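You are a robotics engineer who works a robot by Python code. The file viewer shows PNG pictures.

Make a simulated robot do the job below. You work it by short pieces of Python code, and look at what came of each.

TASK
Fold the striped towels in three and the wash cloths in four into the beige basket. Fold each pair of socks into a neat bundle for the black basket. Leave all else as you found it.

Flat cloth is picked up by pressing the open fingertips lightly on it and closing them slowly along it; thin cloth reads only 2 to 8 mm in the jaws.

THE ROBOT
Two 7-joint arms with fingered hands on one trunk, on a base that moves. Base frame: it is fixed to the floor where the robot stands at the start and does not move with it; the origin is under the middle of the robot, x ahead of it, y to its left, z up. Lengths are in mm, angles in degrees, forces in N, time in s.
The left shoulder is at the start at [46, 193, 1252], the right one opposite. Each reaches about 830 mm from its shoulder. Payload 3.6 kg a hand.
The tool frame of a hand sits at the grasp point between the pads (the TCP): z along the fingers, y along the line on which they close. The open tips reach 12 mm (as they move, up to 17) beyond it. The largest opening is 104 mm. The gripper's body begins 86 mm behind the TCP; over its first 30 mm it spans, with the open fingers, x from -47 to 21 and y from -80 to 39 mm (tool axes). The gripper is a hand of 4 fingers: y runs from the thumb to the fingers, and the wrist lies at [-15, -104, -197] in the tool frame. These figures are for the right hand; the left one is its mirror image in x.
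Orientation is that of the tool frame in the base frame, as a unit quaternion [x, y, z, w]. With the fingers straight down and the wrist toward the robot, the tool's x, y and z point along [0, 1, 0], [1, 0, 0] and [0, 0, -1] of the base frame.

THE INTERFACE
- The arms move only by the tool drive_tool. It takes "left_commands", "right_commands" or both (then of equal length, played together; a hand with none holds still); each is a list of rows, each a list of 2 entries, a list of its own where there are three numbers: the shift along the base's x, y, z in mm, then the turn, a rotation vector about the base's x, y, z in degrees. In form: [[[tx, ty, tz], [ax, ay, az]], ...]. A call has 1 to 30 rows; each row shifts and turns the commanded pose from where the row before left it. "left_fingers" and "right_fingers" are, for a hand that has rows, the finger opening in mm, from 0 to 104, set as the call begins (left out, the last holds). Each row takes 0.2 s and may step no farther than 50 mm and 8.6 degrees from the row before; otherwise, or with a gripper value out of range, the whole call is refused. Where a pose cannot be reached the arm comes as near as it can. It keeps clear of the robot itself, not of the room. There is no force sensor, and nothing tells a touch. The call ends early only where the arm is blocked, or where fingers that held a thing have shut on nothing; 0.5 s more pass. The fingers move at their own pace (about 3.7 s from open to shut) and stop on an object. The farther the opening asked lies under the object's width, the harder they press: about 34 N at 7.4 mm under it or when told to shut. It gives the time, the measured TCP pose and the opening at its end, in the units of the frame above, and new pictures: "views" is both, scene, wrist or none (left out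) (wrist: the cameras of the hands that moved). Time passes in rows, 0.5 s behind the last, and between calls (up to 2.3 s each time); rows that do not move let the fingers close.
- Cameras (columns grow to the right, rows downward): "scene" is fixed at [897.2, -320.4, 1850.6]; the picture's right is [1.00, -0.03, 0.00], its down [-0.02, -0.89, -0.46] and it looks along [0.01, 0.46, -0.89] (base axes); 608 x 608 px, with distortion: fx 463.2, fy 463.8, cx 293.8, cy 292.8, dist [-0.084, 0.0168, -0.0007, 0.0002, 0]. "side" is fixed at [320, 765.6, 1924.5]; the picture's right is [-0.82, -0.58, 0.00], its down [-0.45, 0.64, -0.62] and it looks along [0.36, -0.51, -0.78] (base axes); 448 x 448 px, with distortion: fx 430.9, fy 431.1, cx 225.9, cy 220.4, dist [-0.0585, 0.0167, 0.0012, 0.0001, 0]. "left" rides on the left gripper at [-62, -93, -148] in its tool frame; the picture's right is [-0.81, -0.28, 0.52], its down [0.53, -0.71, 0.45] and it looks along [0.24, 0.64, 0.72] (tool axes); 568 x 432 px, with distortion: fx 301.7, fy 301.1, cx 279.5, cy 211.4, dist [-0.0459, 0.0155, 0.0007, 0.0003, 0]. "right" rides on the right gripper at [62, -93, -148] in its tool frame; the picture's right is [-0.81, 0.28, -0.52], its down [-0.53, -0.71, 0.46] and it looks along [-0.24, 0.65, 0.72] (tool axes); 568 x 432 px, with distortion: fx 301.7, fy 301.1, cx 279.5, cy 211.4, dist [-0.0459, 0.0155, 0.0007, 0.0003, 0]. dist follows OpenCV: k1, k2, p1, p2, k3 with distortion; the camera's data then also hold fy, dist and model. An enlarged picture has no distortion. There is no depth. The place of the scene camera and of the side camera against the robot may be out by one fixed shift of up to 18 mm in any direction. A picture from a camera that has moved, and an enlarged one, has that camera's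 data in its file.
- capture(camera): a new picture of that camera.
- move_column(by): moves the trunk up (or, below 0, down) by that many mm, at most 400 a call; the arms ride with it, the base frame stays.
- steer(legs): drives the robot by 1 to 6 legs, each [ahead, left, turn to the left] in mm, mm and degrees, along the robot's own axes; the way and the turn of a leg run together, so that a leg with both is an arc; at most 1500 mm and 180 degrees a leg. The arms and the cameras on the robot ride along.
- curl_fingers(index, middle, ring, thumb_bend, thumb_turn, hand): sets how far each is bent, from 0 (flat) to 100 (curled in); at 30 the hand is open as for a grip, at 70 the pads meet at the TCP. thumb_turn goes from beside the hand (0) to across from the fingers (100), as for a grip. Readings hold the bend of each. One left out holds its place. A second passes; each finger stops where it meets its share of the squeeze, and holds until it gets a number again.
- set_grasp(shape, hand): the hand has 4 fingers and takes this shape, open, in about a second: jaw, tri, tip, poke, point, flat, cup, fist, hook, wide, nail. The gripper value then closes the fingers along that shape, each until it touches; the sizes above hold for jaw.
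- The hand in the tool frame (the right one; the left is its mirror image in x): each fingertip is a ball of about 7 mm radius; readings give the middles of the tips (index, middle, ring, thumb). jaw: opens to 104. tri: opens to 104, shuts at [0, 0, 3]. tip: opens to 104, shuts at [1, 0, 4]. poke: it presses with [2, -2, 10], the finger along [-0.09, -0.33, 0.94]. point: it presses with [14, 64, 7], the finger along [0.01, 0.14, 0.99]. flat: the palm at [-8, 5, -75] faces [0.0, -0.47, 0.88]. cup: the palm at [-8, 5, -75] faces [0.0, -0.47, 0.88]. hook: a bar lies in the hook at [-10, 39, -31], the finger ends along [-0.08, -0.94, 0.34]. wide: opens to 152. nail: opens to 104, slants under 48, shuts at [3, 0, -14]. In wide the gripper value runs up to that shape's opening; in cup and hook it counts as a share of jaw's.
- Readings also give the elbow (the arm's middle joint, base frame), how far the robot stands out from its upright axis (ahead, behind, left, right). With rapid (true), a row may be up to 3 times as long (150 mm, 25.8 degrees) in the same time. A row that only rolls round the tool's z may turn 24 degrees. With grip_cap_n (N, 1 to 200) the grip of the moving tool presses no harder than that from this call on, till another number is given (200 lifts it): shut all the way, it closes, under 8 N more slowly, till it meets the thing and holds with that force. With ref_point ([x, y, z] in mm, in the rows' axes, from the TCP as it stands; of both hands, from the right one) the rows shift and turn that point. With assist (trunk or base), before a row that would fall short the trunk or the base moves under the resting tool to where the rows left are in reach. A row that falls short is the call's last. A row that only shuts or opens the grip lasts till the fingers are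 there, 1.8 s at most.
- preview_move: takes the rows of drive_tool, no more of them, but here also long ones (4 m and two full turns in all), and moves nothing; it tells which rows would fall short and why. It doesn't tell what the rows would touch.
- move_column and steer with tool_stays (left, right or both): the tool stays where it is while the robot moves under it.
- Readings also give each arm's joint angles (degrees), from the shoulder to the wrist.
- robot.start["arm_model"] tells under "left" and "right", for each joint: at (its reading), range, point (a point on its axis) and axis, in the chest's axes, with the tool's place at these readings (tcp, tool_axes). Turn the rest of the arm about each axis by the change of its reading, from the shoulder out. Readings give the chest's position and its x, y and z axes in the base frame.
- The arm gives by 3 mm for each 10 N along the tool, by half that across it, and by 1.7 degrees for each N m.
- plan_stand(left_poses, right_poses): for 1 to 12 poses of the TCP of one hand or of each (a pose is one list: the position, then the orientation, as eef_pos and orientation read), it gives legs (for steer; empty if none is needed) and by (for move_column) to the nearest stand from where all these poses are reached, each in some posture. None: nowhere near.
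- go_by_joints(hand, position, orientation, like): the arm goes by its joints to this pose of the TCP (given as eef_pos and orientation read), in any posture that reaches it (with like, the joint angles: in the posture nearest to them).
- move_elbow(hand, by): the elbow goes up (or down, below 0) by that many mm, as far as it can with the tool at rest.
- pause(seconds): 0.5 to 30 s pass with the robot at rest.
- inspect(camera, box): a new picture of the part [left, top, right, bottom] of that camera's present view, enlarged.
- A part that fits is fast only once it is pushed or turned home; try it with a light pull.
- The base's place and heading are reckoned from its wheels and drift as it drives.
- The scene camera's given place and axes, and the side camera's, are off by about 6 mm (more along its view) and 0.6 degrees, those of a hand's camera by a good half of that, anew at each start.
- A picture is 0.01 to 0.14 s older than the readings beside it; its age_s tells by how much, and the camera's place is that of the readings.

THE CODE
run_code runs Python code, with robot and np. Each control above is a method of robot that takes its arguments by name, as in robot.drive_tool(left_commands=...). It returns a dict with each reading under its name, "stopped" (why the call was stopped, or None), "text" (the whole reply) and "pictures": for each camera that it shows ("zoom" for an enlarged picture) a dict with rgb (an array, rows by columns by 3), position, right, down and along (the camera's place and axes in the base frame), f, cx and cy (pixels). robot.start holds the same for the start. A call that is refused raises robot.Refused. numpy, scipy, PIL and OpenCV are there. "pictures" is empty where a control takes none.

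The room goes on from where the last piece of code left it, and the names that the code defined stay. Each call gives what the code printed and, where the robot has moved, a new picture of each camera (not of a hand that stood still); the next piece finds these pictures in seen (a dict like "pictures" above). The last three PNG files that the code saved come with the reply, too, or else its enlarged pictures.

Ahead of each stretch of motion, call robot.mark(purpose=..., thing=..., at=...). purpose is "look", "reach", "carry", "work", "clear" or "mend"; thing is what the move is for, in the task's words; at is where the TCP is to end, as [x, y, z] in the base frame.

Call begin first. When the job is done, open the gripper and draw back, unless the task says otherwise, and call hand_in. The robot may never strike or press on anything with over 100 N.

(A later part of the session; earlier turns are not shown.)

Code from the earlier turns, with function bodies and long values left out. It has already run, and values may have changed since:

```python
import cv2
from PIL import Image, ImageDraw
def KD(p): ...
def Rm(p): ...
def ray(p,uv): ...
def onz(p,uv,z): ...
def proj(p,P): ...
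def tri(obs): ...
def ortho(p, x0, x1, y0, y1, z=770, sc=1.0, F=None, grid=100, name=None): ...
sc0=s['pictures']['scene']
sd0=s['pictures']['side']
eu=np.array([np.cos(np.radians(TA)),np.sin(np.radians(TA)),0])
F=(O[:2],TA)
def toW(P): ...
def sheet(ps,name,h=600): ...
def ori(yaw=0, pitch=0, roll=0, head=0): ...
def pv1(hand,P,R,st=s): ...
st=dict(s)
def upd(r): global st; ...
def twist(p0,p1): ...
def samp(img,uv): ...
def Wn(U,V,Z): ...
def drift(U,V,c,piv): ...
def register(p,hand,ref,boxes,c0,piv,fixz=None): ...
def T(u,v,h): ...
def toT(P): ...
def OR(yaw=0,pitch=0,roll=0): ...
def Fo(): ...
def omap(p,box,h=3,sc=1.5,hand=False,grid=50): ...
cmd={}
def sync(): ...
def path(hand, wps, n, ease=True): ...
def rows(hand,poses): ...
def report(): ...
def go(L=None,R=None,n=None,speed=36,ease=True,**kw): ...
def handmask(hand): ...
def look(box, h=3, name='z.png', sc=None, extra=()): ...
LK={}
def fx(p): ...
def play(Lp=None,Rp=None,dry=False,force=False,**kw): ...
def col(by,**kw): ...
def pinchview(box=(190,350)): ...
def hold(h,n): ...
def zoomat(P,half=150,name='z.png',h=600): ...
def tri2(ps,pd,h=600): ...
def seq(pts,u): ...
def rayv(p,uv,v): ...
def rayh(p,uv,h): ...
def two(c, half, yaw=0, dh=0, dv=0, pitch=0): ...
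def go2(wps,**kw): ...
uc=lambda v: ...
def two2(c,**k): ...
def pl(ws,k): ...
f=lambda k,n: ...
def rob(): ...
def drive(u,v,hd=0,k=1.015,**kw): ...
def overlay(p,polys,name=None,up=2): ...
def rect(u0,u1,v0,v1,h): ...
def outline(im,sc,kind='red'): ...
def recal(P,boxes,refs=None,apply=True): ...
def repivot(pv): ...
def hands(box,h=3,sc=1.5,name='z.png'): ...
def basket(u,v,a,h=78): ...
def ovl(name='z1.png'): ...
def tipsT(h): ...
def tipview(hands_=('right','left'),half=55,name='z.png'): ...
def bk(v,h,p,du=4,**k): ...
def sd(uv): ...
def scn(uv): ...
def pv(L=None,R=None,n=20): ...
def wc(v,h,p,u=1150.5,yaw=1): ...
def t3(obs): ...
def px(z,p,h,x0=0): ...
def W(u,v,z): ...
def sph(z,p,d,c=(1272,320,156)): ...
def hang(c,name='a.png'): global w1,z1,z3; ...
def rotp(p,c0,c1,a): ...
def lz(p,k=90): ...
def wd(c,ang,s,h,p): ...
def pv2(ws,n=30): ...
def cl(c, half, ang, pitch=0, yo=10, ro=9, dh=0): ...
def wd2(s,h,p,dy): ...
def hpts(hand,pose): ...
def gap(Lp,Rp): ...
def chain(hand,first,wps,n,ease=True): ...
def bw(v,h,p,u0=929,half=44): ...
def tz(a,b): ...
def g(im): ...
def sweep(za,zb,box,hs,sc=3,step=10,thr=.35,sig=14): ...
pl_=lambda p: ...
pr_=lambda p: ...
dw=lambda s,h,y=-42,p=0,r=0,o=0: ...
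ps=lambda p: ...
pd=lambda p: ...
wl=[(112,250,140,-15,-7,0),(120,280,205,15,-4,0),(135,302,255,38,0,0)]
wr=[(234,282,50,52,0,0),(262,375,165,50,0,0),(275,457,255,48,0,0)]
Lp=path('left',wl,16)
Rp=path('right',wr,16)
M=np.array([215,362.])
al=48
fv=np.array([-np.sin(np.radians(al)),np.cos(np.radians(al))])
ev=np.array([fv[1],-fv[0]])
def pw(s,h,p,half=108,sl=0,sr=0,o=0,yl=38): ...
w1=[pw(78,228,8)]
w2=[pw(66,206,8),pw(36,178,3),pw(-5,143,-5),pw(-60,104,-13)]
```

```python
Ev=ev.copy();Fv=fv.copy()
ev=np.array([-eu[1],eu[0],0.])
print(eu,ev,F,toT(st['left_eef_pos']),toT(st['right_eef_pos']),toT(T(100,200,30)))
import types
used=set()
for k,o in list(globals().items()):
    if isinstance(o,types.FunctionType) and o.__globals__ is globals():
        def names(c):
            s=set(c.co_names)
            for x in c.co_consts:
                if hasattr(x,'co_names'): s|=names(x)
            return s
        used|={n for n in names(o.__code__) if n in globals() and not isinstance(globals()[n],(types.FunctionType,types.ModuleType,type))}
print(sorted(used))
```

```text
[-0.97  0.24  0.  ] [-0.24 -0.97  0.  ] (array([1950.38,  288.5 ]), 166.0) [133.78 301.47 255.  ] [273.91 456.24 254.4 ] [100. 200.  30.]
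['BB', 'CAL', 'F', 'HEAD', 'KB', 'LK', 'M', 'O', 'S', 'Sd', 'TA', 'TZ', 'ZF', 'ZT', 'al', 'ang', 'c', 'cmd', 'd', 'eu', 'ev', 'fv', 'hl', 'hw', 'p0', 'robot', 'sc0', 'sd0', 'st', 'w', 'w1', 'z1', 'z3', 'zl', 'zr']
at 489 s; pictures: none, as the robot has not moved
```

```python
for k,o in list(globals().items()):
    if isinstance(o,types.FunctionType) and o.__globals__ is globals():
        u_=names(o.__code__)&{'M','S','Sd','al','ang','c','d','fv','p0','w','w1','z1','z3','BB','KB','TA','TZ'}
        if u_: print(k,u_,end='; ')
def pw(s,h,p,half=108,sl=0,sr=0,o=0,yl=38):
    return tuple(M+(s+sl)*Fv+(o-half)*Ev)+(h,yl,p,0),tuple(M+(s+sr)*Fv+(o+half)*Ev)+(h,al,p,0)
w1=[pw(78,228,8)];w2=[pw(66,206,8),pw(36,178,3),pw(-5,143,-5),pw(-60,104,-13)]
Lp=chain('left',path('left',[w[0] for w in w1],5),[w[0] for w in w2],12);Rp=chain('right',path('right',[w[1] for w in w1],5),[w[1] for w in w2],12)
print(gap(Lp,Rp));print([toT(p[0]).round() for p in Lp[::4]],np.degrees((OR(38,0,0)*cmd['left'][1].inv()).magnitude()))
play(Lp,Rp,dry=True)
```

```text
ps {'S'}; Fo {'TA'}; ovl {'KB', 'BB'}; tipview {'TZ'}; hang {'z3', 'w1', 'z1'}; wd2 {'c', 'ang'}; pd {'w', 'Sd'}; dw {'d', 'p0'}; pw {'fv', 'M', 'al'}; [57, 60, 63, 65, 67, 67, 67, 66, 65, 64, 62, 61, 60, 59, 58, 57, 56]
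[array([128., 307., 251.]), array([ 85., 334., 228.]), array([109., 312., 186.]), array([154., 271., 135.]), array([187., 242., 104.])] 7.299124513124283e-16
every row is in reach
at 492 s; pictures: scene, side
```

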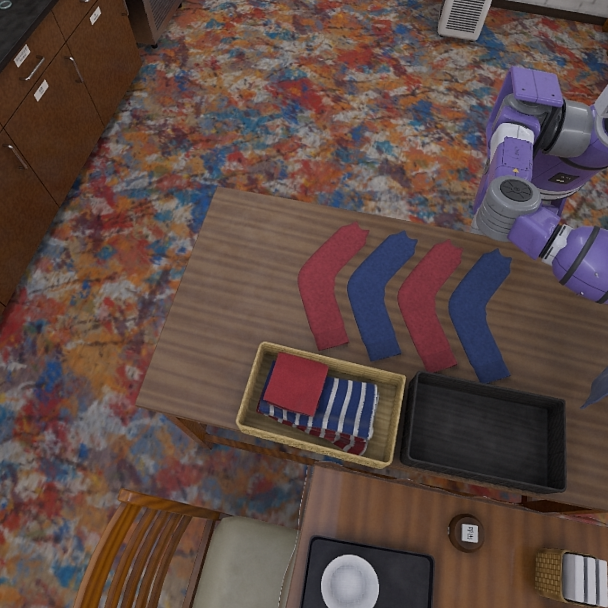

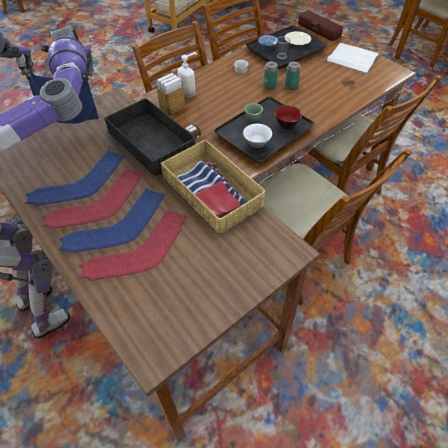

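```python
robot.mark(purpose='work',thing='fold the blue wash cloth in half',at=T(*pw(30,16,0)[1][:3]).tolist())
play(Lp,Rp)
look((60,380,220,540),h=3.4,name='z.png',sc=1.5,extra=('left','right'))
```

```text
left T [186.8 241.5 104.5] err [-0.5 -0.1  0.5] rot [-0.  -0.  -0.3] w 0.0 tips h [91.0, 94.5, 97.0, 96.8]
right T [330.8 402.1 104.5] err [-1.1 -0.   0.5] rot [ 0.1 -0.2 -0.2] w 0.0 tips h [90.7, 92.7, 97.2, 96.2]
at 496 s; pictures: scene, right, left, side, z.png
```

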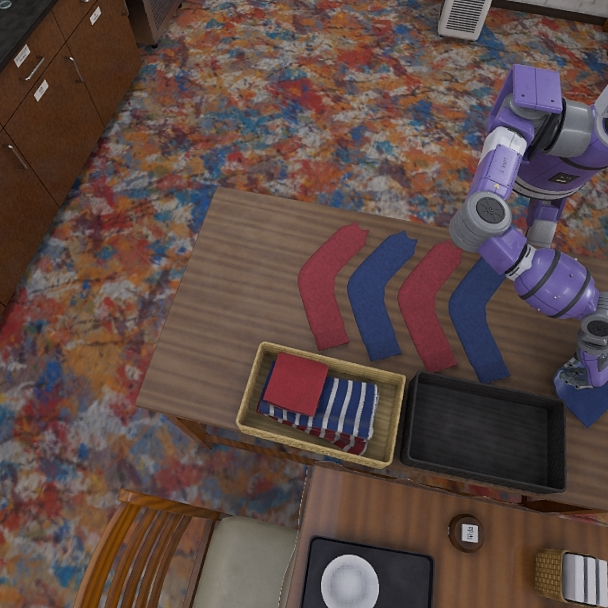

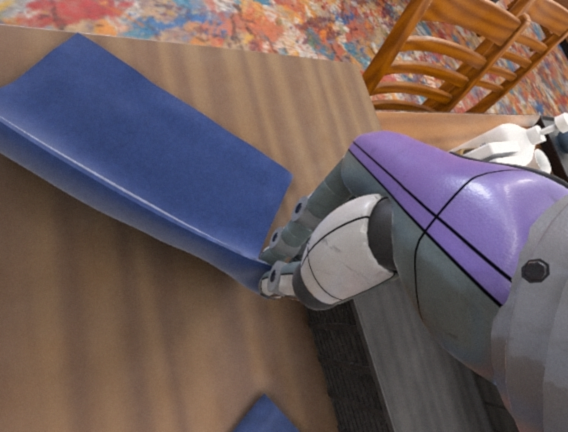

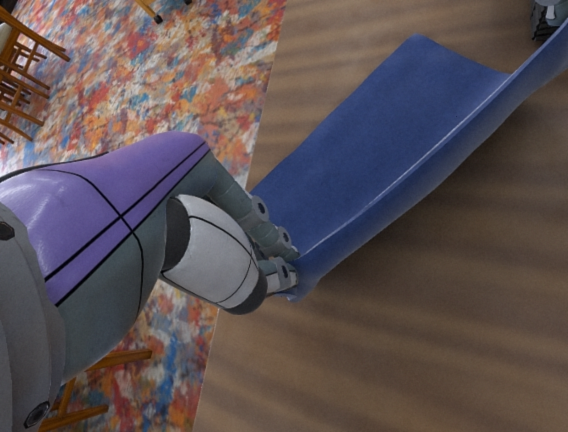

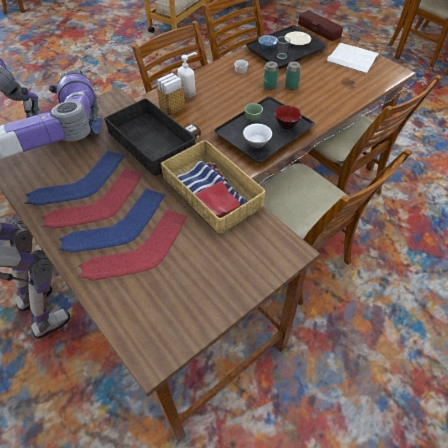

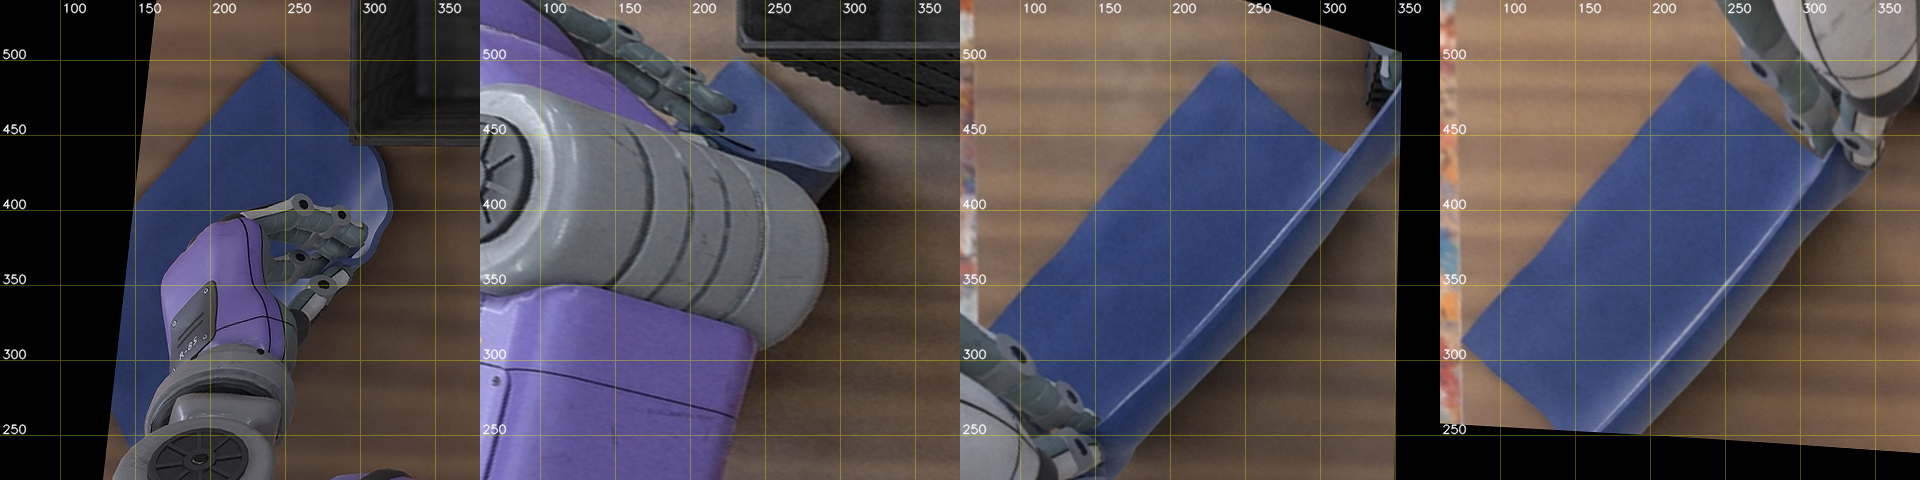

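```python
k=dict(sl=-3,sr=3)
w2=[pw(-32,90,-13,o=-3,sl=-1,sr=1),pw(0,58,-11,o=-6.5,**k),pw(20,30,-7,o=-7.8,**k),pw(24,22,-5,o=-7.8,**k)]
Lp=path('left',[w[0] for w in w2],10);Rp=path('right',[w[1] for w in w2],10)
play(Lp,Rp)
def rmap(c,ang,box,h,sc=2,cams=('scene','left','right'),name='z.png',grid=20):
    # maps in a turned frame (origin c, x along ang)
    ims=[];a_=np.radians(ang);e_=np.array([np.cos(a_),np.sin(a_)]);f_=np.array([-e_[1],e_[0]])
    X,Y=np.meshgrid(np.arange(box[0],box[1],1/sc),np.arange(box[3],box[2],-1/sc))
    P0=T(c[0],c[1],h);Px=T(c[0]+e_[0],c[1]+e_[1],h)-P0;Py=T(c[0]+f_[0],c[1]+f_[1],h)-P0
    P=P0+X.reshape(-1,1)*Px+Y.reshape(-1,1)*Py
    for cam in cams:
        if cam in('scene','side'):
            p0_=fx(sc0 if cam=='scene' else sd0);q=proj(p0_,P[[0,X.shape[1]-1,-X.shape[1],-1]]);H=p0_['rgb'].shape[0]
            b=[int(max(0,q[:,0].min()-3)),int(max(0,q[:,1].min()-3)),int(min(H,q[:,0].max()+3)),int(min(H,q[:,1].max()+3))]
            LK[cam]=robot.inspect(camera=cam,box=b)['pictures']['zoom'];p=fx(LK[cam])
        else: p=robot.capture(camera=cam)['pictures'][cam]
        uv=proj(p,P).astype(np.float32);im=cv2.remap(np.ascontiguousarray(p['rgb']),uv[:,0].reshape(X.shape),uv[:,1].reshape(X.shape),cv2.INTER_CUBIC)
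        im=np.clip(im*1.25,0,255).astype(np.uint8);ov=im.copy()
        gx=range(int(np.ceil(box[0]/grid))*grid,int(box[1]),grid);gy=range(int(np.ceil(box[2]/grid))*grid,int(box[3]),grid)
        for g in gx: cv2.line(ov,(int((g-box[0])*sc),0),(int((g-box[0])*sc),im.shape[0]),(255,255,0),1)
        for g in gy: cv2.line(ov,(0,int((box[3]-g)*sc)),(im.shape[1],int((box[3]-g)*sc)),(255,255,0),1)
        im=cv2.addWeighted(im,.8,ov,.2,0)
        for g in gx:
            if sc*grid>=38 or g%(2*grid)==0: cv2.putText(im,str(g),(int((g-box[0])*sc)+1,11),0,.36,(255,255,255),1,cv2.LINE_AA)
        for g in gy: cv2.putText(im,str(g),(1,int((box[3]-g)*sc)-2),0,.36,(255,255,255),1,cv2.LINE_AA)
        ims.append(im)
    Image.fromarray(np.hstack(ims)).save(name)
rmap(M,al,(-160,150,-80,110),4,2.05)
pinchview((170,370))
```

```text
left T [121.2 289.1  23.6] err [-0.7 -0.9  1.6] rot [ 0.3  0.2 -0.3] w 0.0 tips h [10.7, 13.3, 16.0, 15.1]
right T [261.2 454.1  22.9] err [-0.8 -0.5  0.9] rot [-0.   0.3 -0.1] w 0.0 tips h [9.8, 11.6, 15.7, 12.3]
at 498 s; pictures: scene, right, left, side, z.png, z1.png
```

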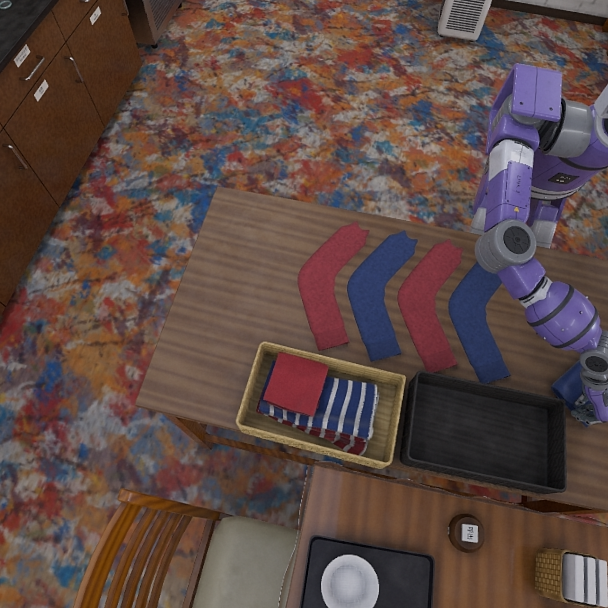

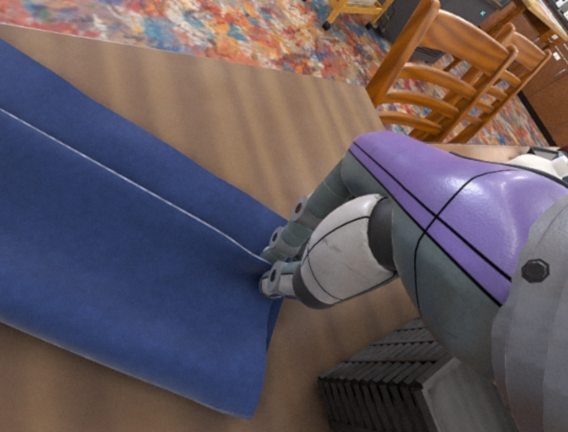

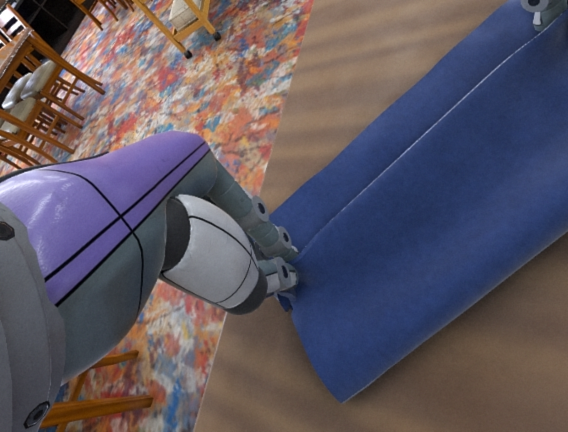

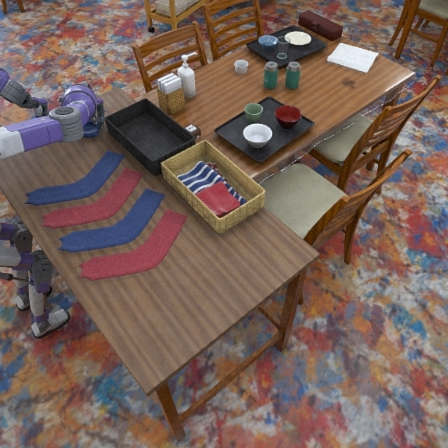

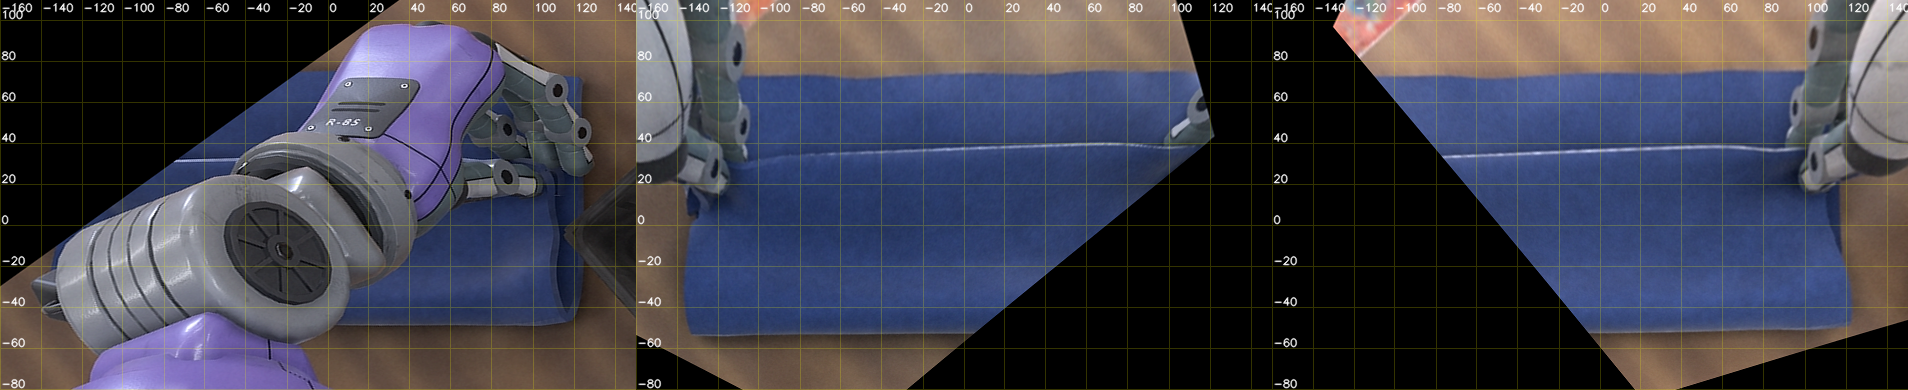

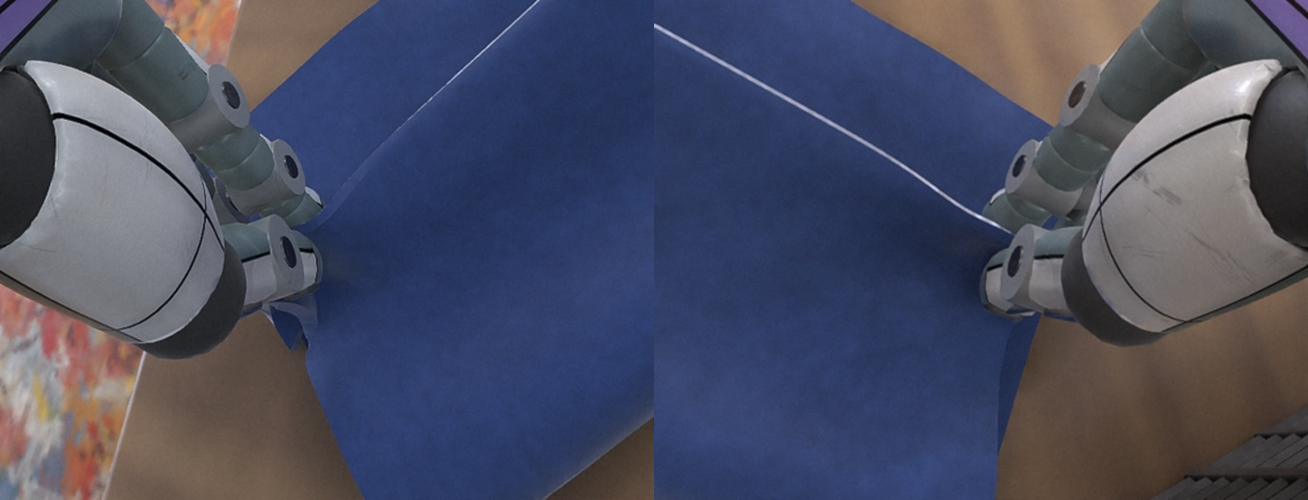

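```python
k=dict(sl=-2,sr=2,o=-5.5,half=110)
w2=[pw(32,42,5,**k),pw(46,45,18,**k),pw(43,33,20,**k),pw(32,22,16,**k)]
Lp=path('left',[w[0] for w in w2],11);Rp=path('right',[w[1] for w in w2],11)
play(Lp,Rp)
rmap(M,al,(-160,150,-80,110),4,2.05)
pinchview((170,370))
```

```text
left T [114.7 297.   24.6] err [-0.7  0.8  2.6] rot [-0.2 -0.  -0. ] w 0.0 tips h [14.0, 13.9, 16.9, 13.9]
right T [257.9 462.1  23.3] err [-1.8 -0.3  1.3] rot [-0.2 -0.2 -0. ] w 0.0 tips h [12.6, 13.5, 15.6, 9.3]
at 501 s; pictures: scene, right, left, side, z.png, z1.png
```

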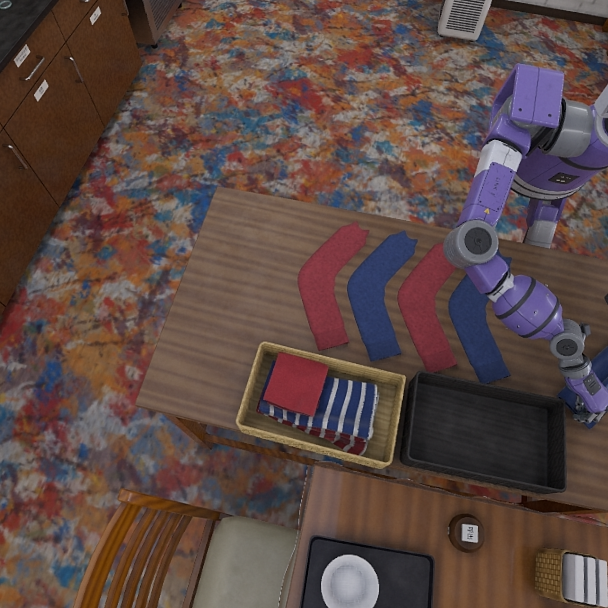

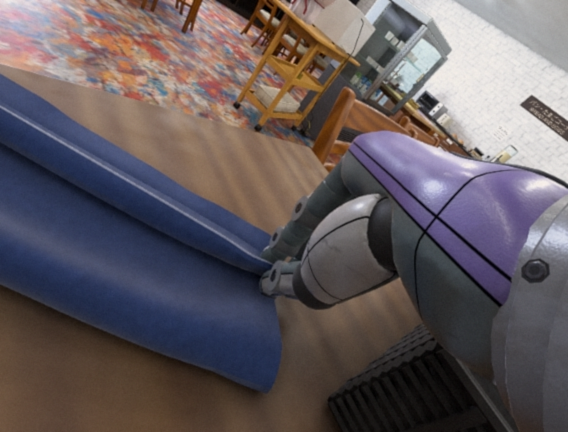

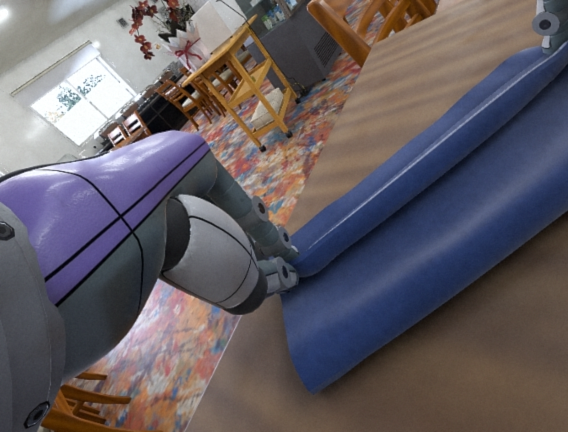

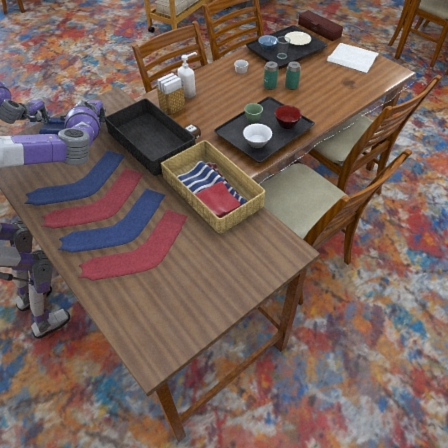

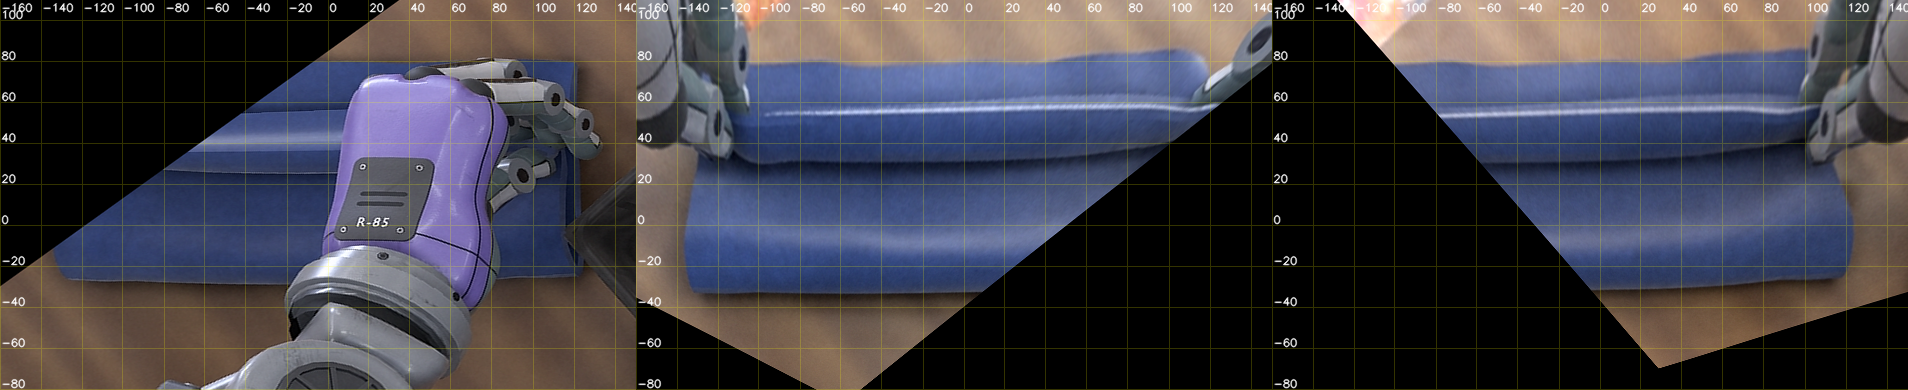

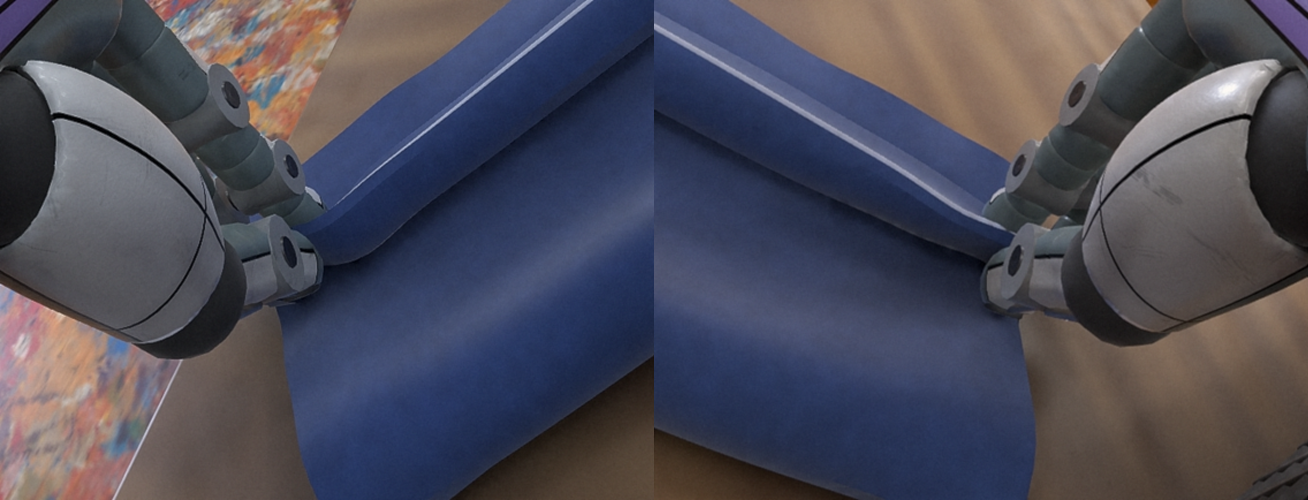

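```python
k=dict(sl=-1.5,sr=1.5,o=-6,half=109.5)
w1=[pw(10,58,4,**k),pw(-22,84,-7,**k),pw(-42,92,-11,**k)]
w2=[pw(-15,80,-5,**k),pw(10,68,3,**k),pw(28,51,9,**k),pw(36,36,11,**k),pw(35,25,11,**k)]
Lp=chain('left',path('left',[w[0] for w in w1],7),[w[0] for w in w2],12);Rp=chain('right',path('right',[w[1] for w in w1],7),[w[1] for w in w2],12)
robot.mark(purpose='mend',thing='half fold of the blue wash cloth',at=T(*w2[-1][1][:3]).tolist())
play(Lp,Rp)
rmap(M,al,(-160,150,-80,110),4,2.05)
pinchview((170,370))
```

```text
left T [112.6 297.8  27.8] err [-0.2 -0.8  2.8] rot [-0.   0.3 -0.1] w 0.0 tips h [16.6, 17.1, 20.0, 18.6]
right T [255.  463.5  28.7] err [-2.1  0.2  3.7] rot [-0.2 -0.1  0.1] w 0.0 tips h [17.4, 18.5, 21.1, 15.4]
at 505 s; pictures: scene, right, left, side, z.png, z1.png
```

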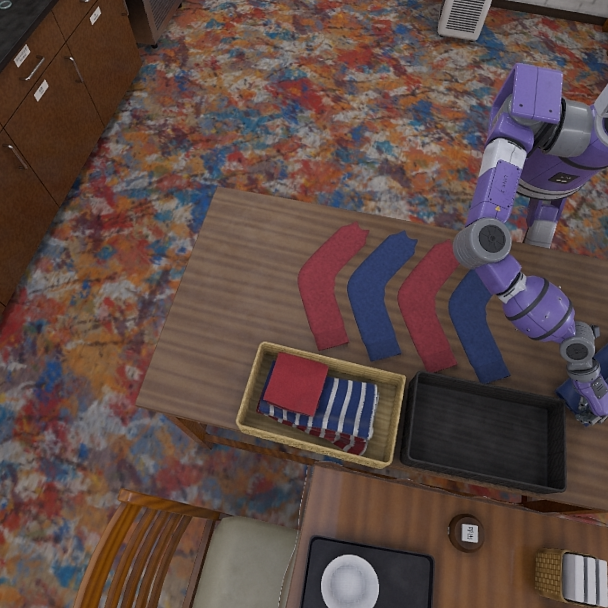

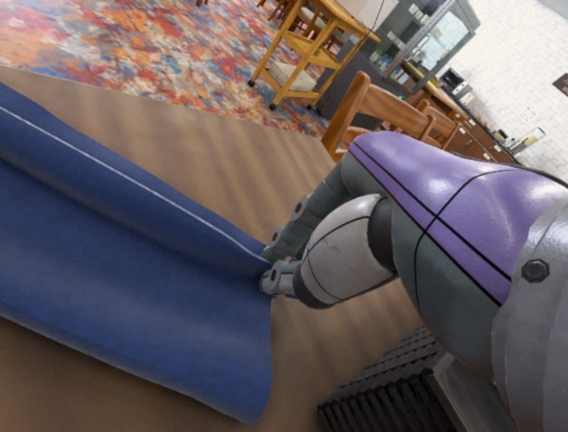

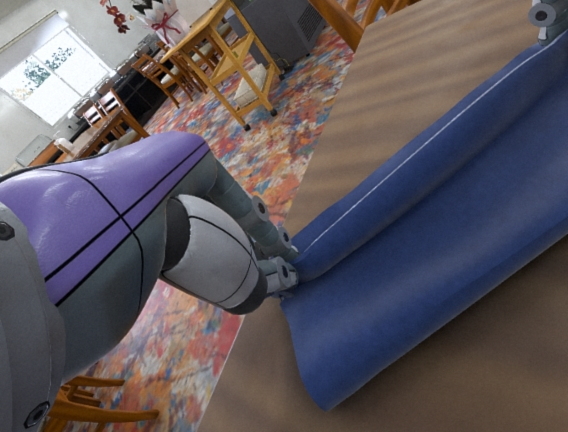

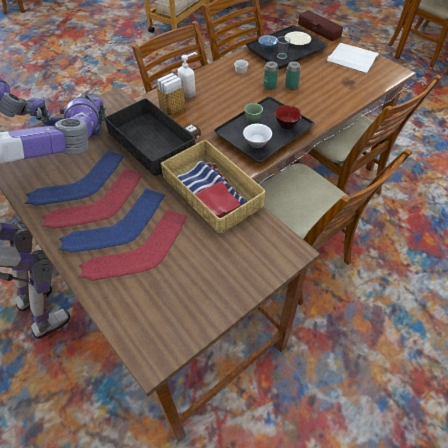

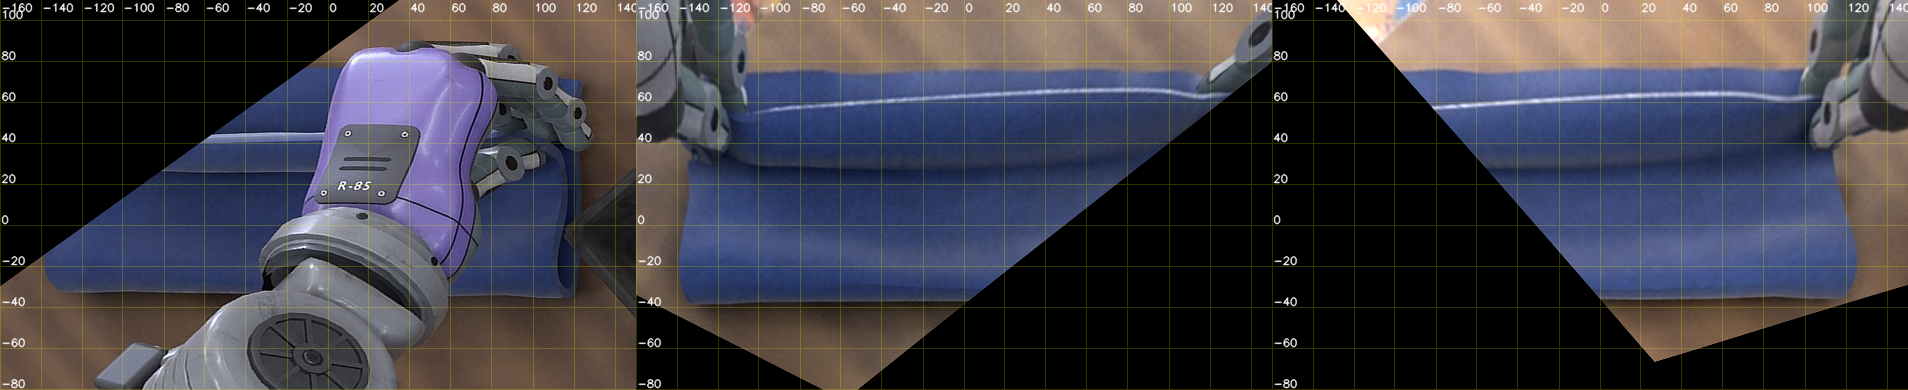

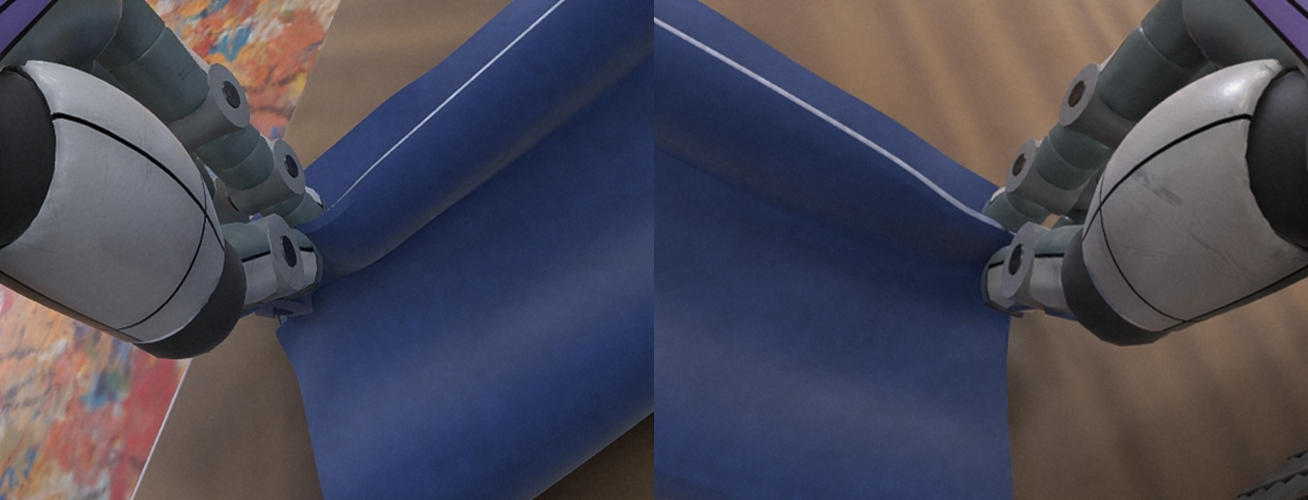

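```python
w1=[pw(30,27,15,**k),pw(23,23,17,**k)]
go2(w1,n=4)
pinchview((170,370));Image.open('z1.png').save('z0.png')
robot.mark(purpose='clear',thing='blue wash cloth',at=T(*pw(20,120,0,**k)[1][:3]).tolist())
w2=[pw(24,27,15,**k),pw(30,50,8,**k),pw(25,115,0,**k)]
Lp=hold('left',3)+path('left',[w[0] for w in w2],9);Rp=hold('right',3)+path('right',[w[1] for w in w2],9)
play(Lp,Rp,lf=58,rf=58)
rmap(M,al,(-160,150,-80,110),6,2.05)
```

```text
left T [121.2 291.2  25.8] err [-0.5  0.6  2.8] rot [-0.1  0.1 -0.1] w 0.0 tips h [15.3, 15.1, 18.0, 16.1]
right T [264.8 455.1  24.7] err [-1.3 -0.3  1.7] rot [-0.2 -0.2  0.3] w 0.0 tips h [14.1, 15.0, 17.0, 10.6]
left T [119.3 291.1 115.8] err [-0.9 -0.8  0.8] rot [-0.2 -0.2  0.1] w 57.4 tips h [105.0, 104.7, 109.5, 105.7]
right T [263.6 456.  115.4] err [-1.  -0.6  0.4] rot [ 0.2  0.1 -0.1] w 58.6 tips h [104.5, 104.4, 106.5, 106.0]
at 510 s; pictures: scene, right, left, side, z1.png, z0.png, z.png
```

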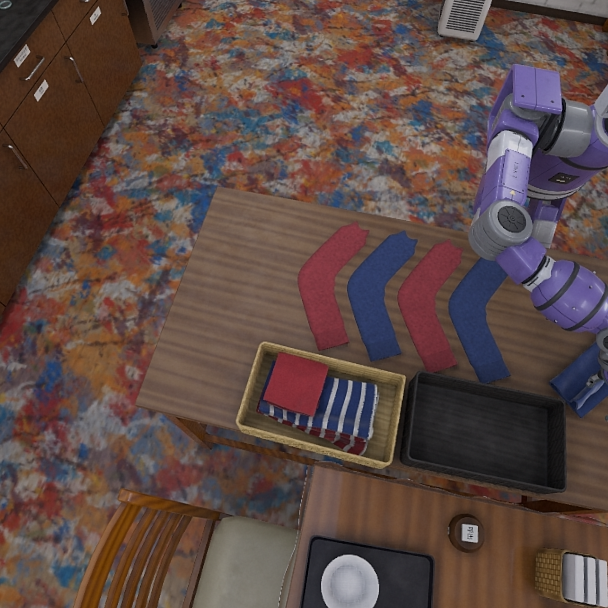

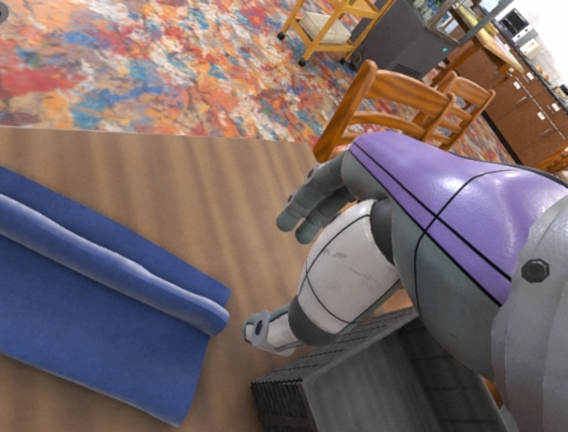

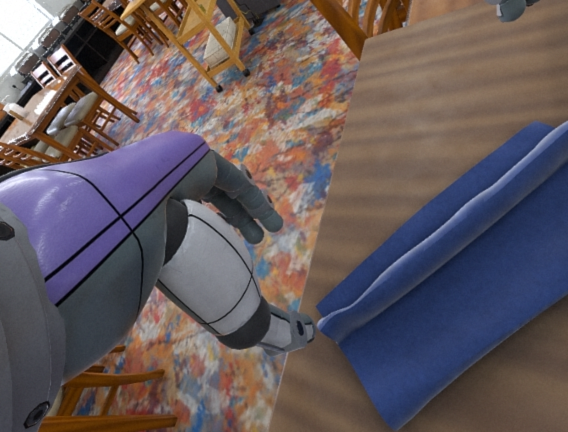

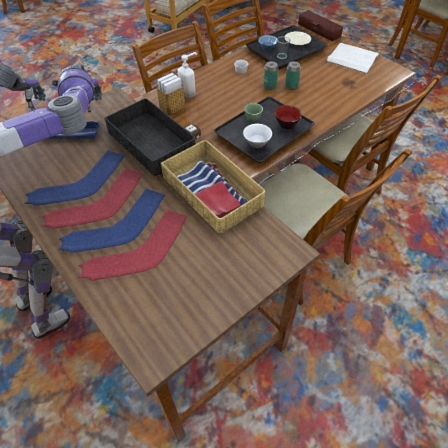

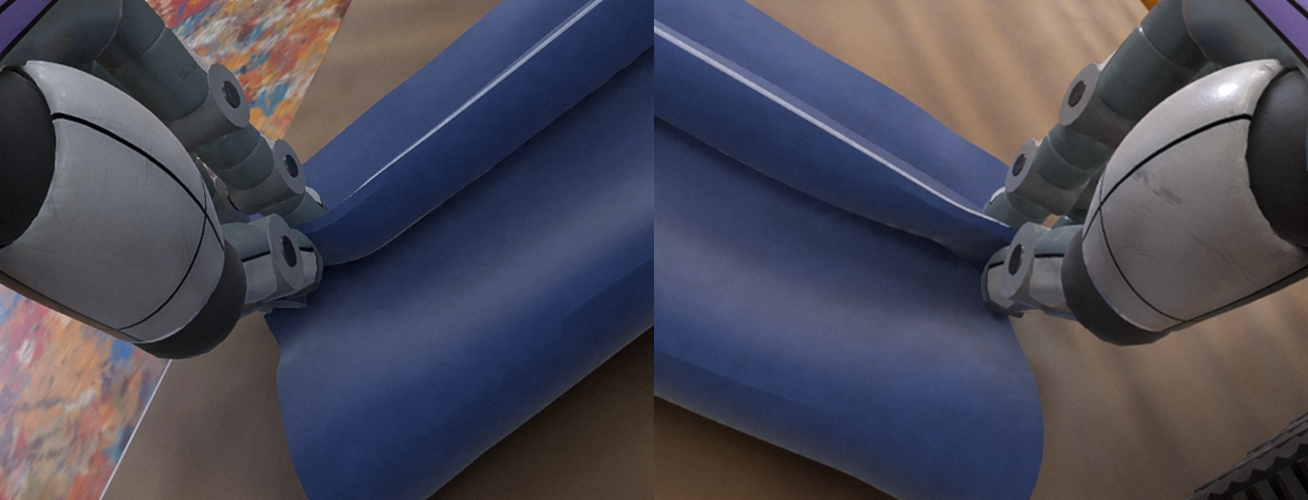

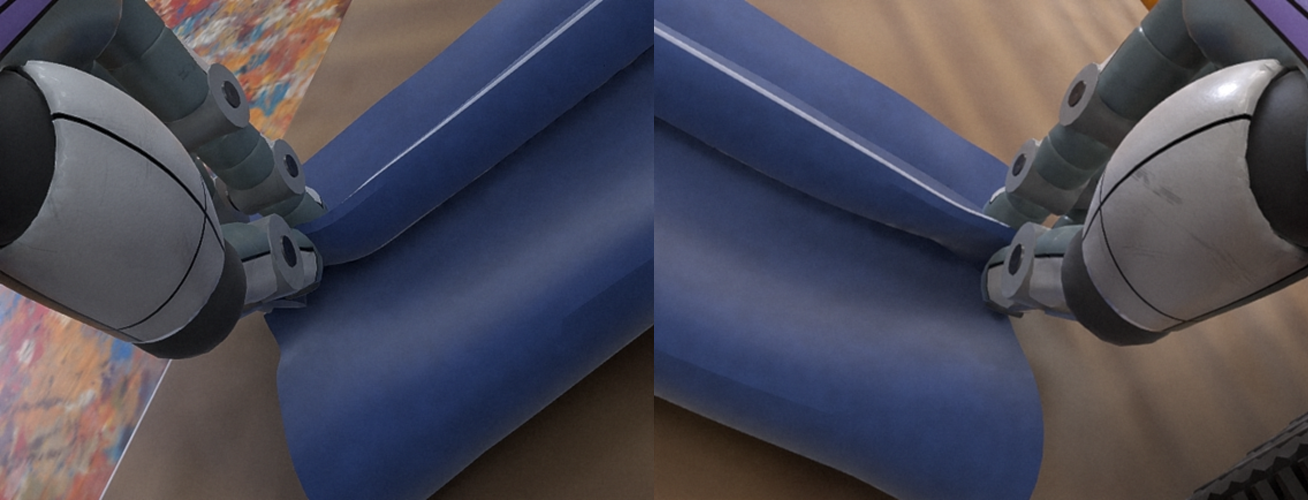

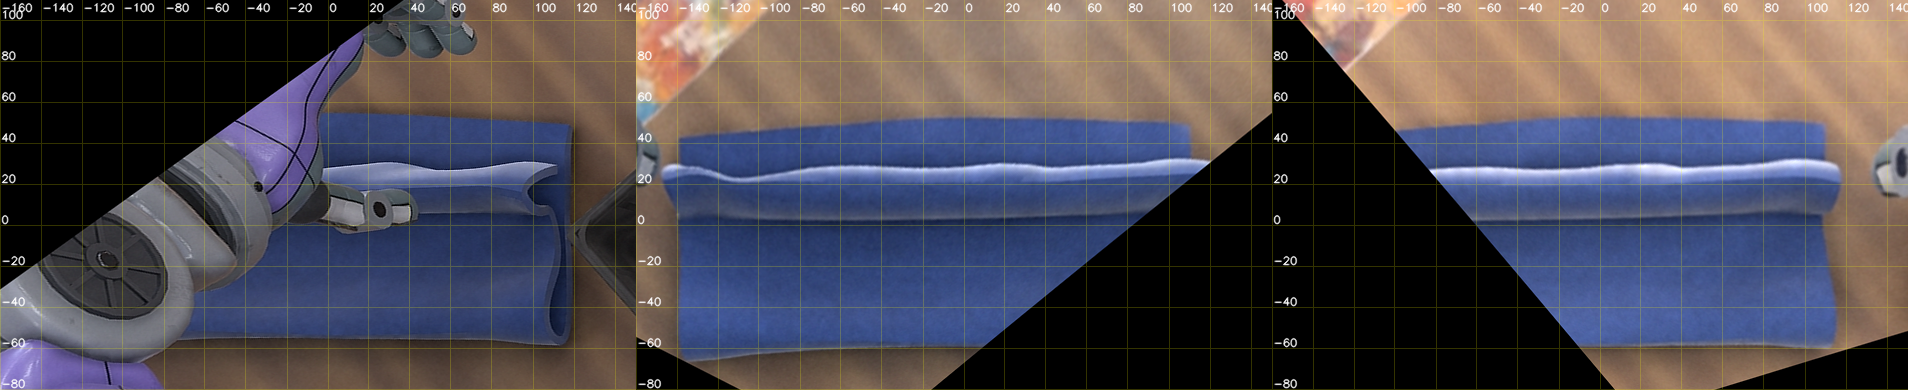

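```python
def sm(s,h,p=0,half=76,o=-14,sl=-1.5,sr=1): 
    return tuple(M+(s+sl)*Fv+(o-half)*Ev)+(h,al-8,p,0),tuple(M+(s+sr)*Fv+(o+half)*Ev)+(h,al+5,p,0)
w1=[sm(-6,62,-2),sm(-7,45,-2),sm(-7.5,16.5,0)]
Lp=path('left',[w[0] for w in w1],12);Rp=path('right',[w[1] for w in w1],12);print(gap(Lp,Rp))
robot.mark(purpose='mend',thing='smooth the top layer of the blue wash cloth',at=T(*w1[-1][1][:3]).tolist())
play(Lp,Rp,lf=32,rf=32)
rmap(M,al,(-160,150,-80,110),6,2.05)
pinchview((170,370))
```

```text
[58, 46, 34, 22, 12, 5, 3, 3, 3, 4, 4, 4]
left T [161.2 289.   18.6] err [-0.3 -0.1  2.1] rot [-0.1  0.1 -0.1] w 31.9 tips h [6.4, 7.7, 11.4, 8.3]
right T [259.8 403.5  18.9] err [-1.5 -0.2  2.4] rot [ 0.  -0.1  0.2] w 31.0 tips h [7.6, 7.8, 12.0, 9.0]
at 513 s; pictures: scene, right, left, side, z.png, z1.png
```

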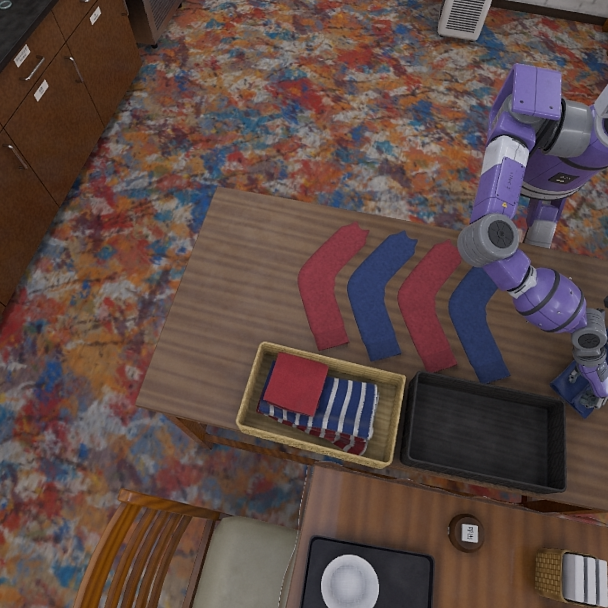

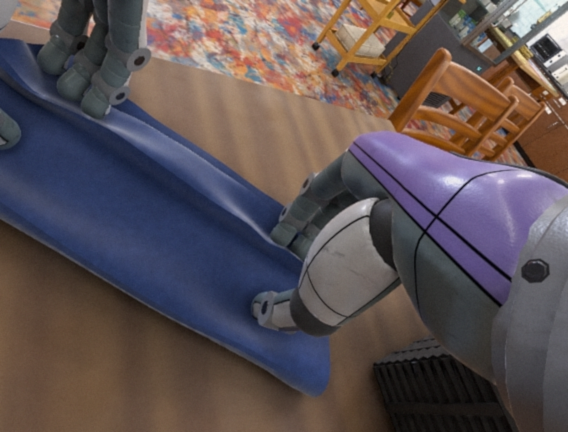

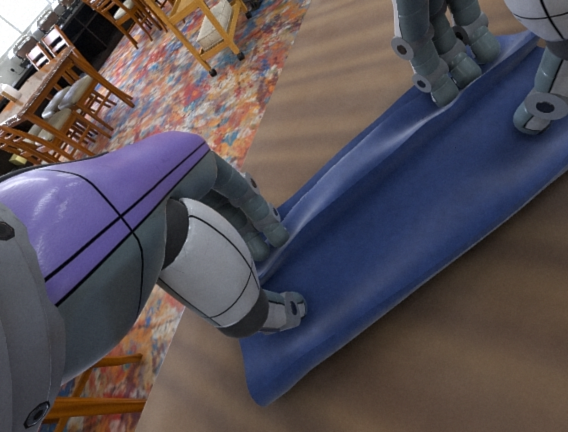

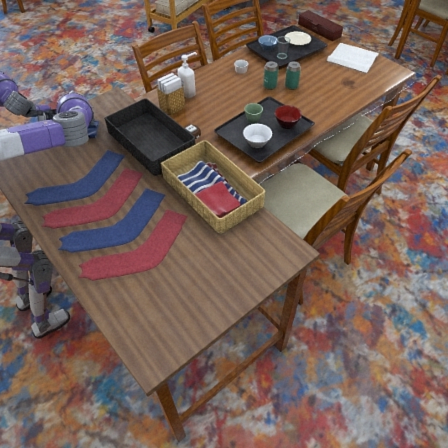

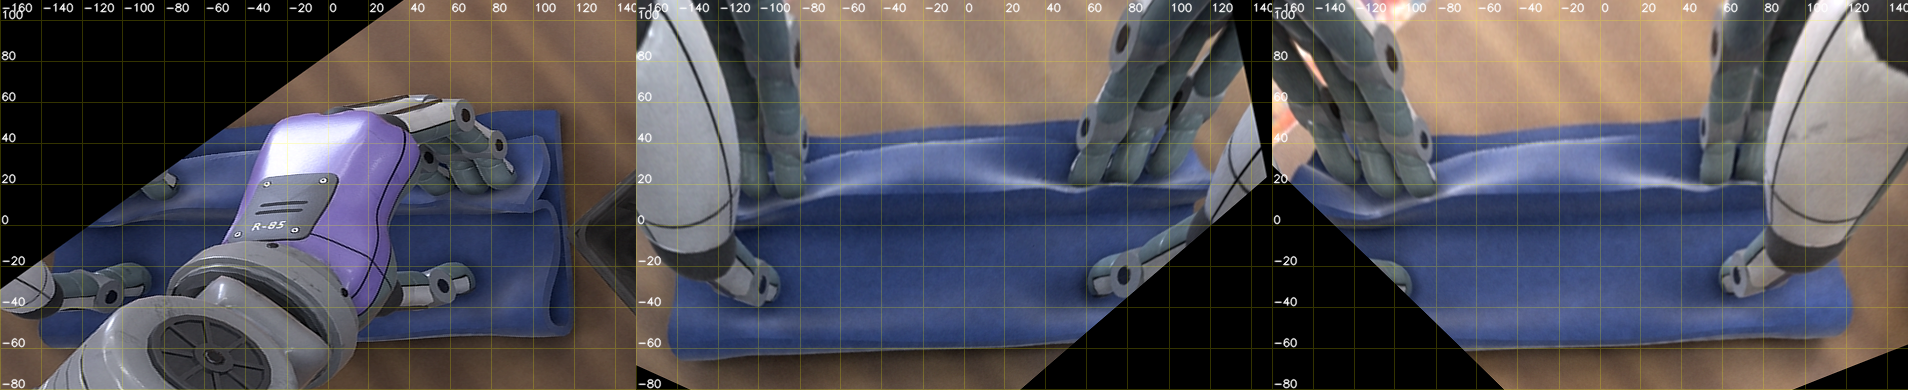

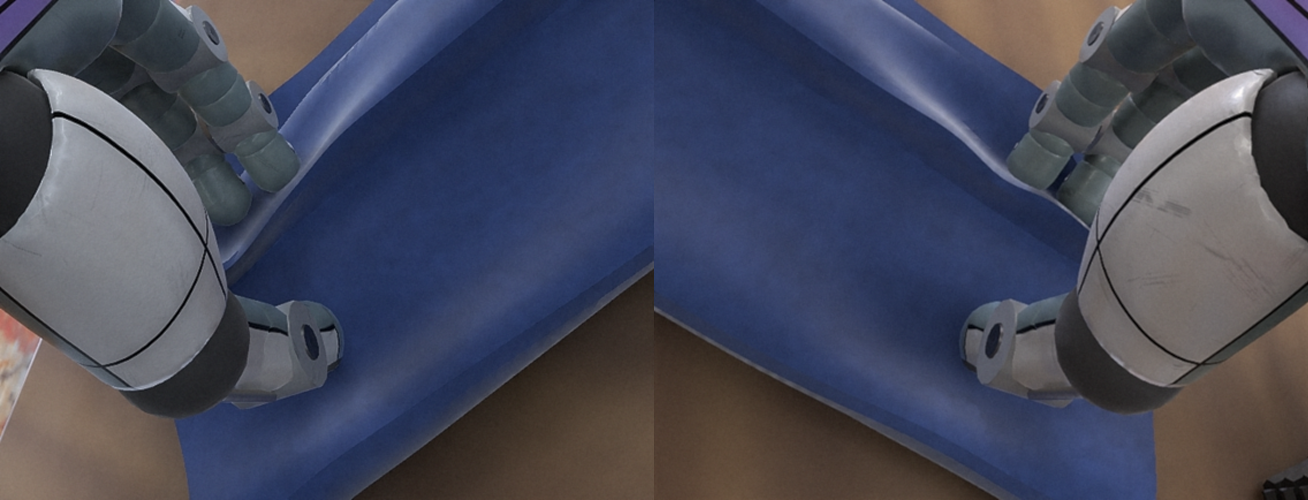

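```python
go2([sm(-7.5,16.5,0)],n=6,lf=58,rf=54)
rmap(M,al,(-160,150,-80,110),6,2.05)
pinchview((170,370))
```

```text
left T [160.9 289.6  18.7] err [-0.6  0.5  2.2] rot [-0.1  0.2  0.1] w 22.9 tips h [8.1, 8.5, 11.1, 12.1]
right T [260.1 403.7  18.2] err [-1.3 -0.   1.7] rot [0.1 0.  0.2] w 21.2 tips h [7.9, 8.0, 10.4, 9.1]
at 515 s; pictures: scene, right, left, side, z.png, z1.png
```

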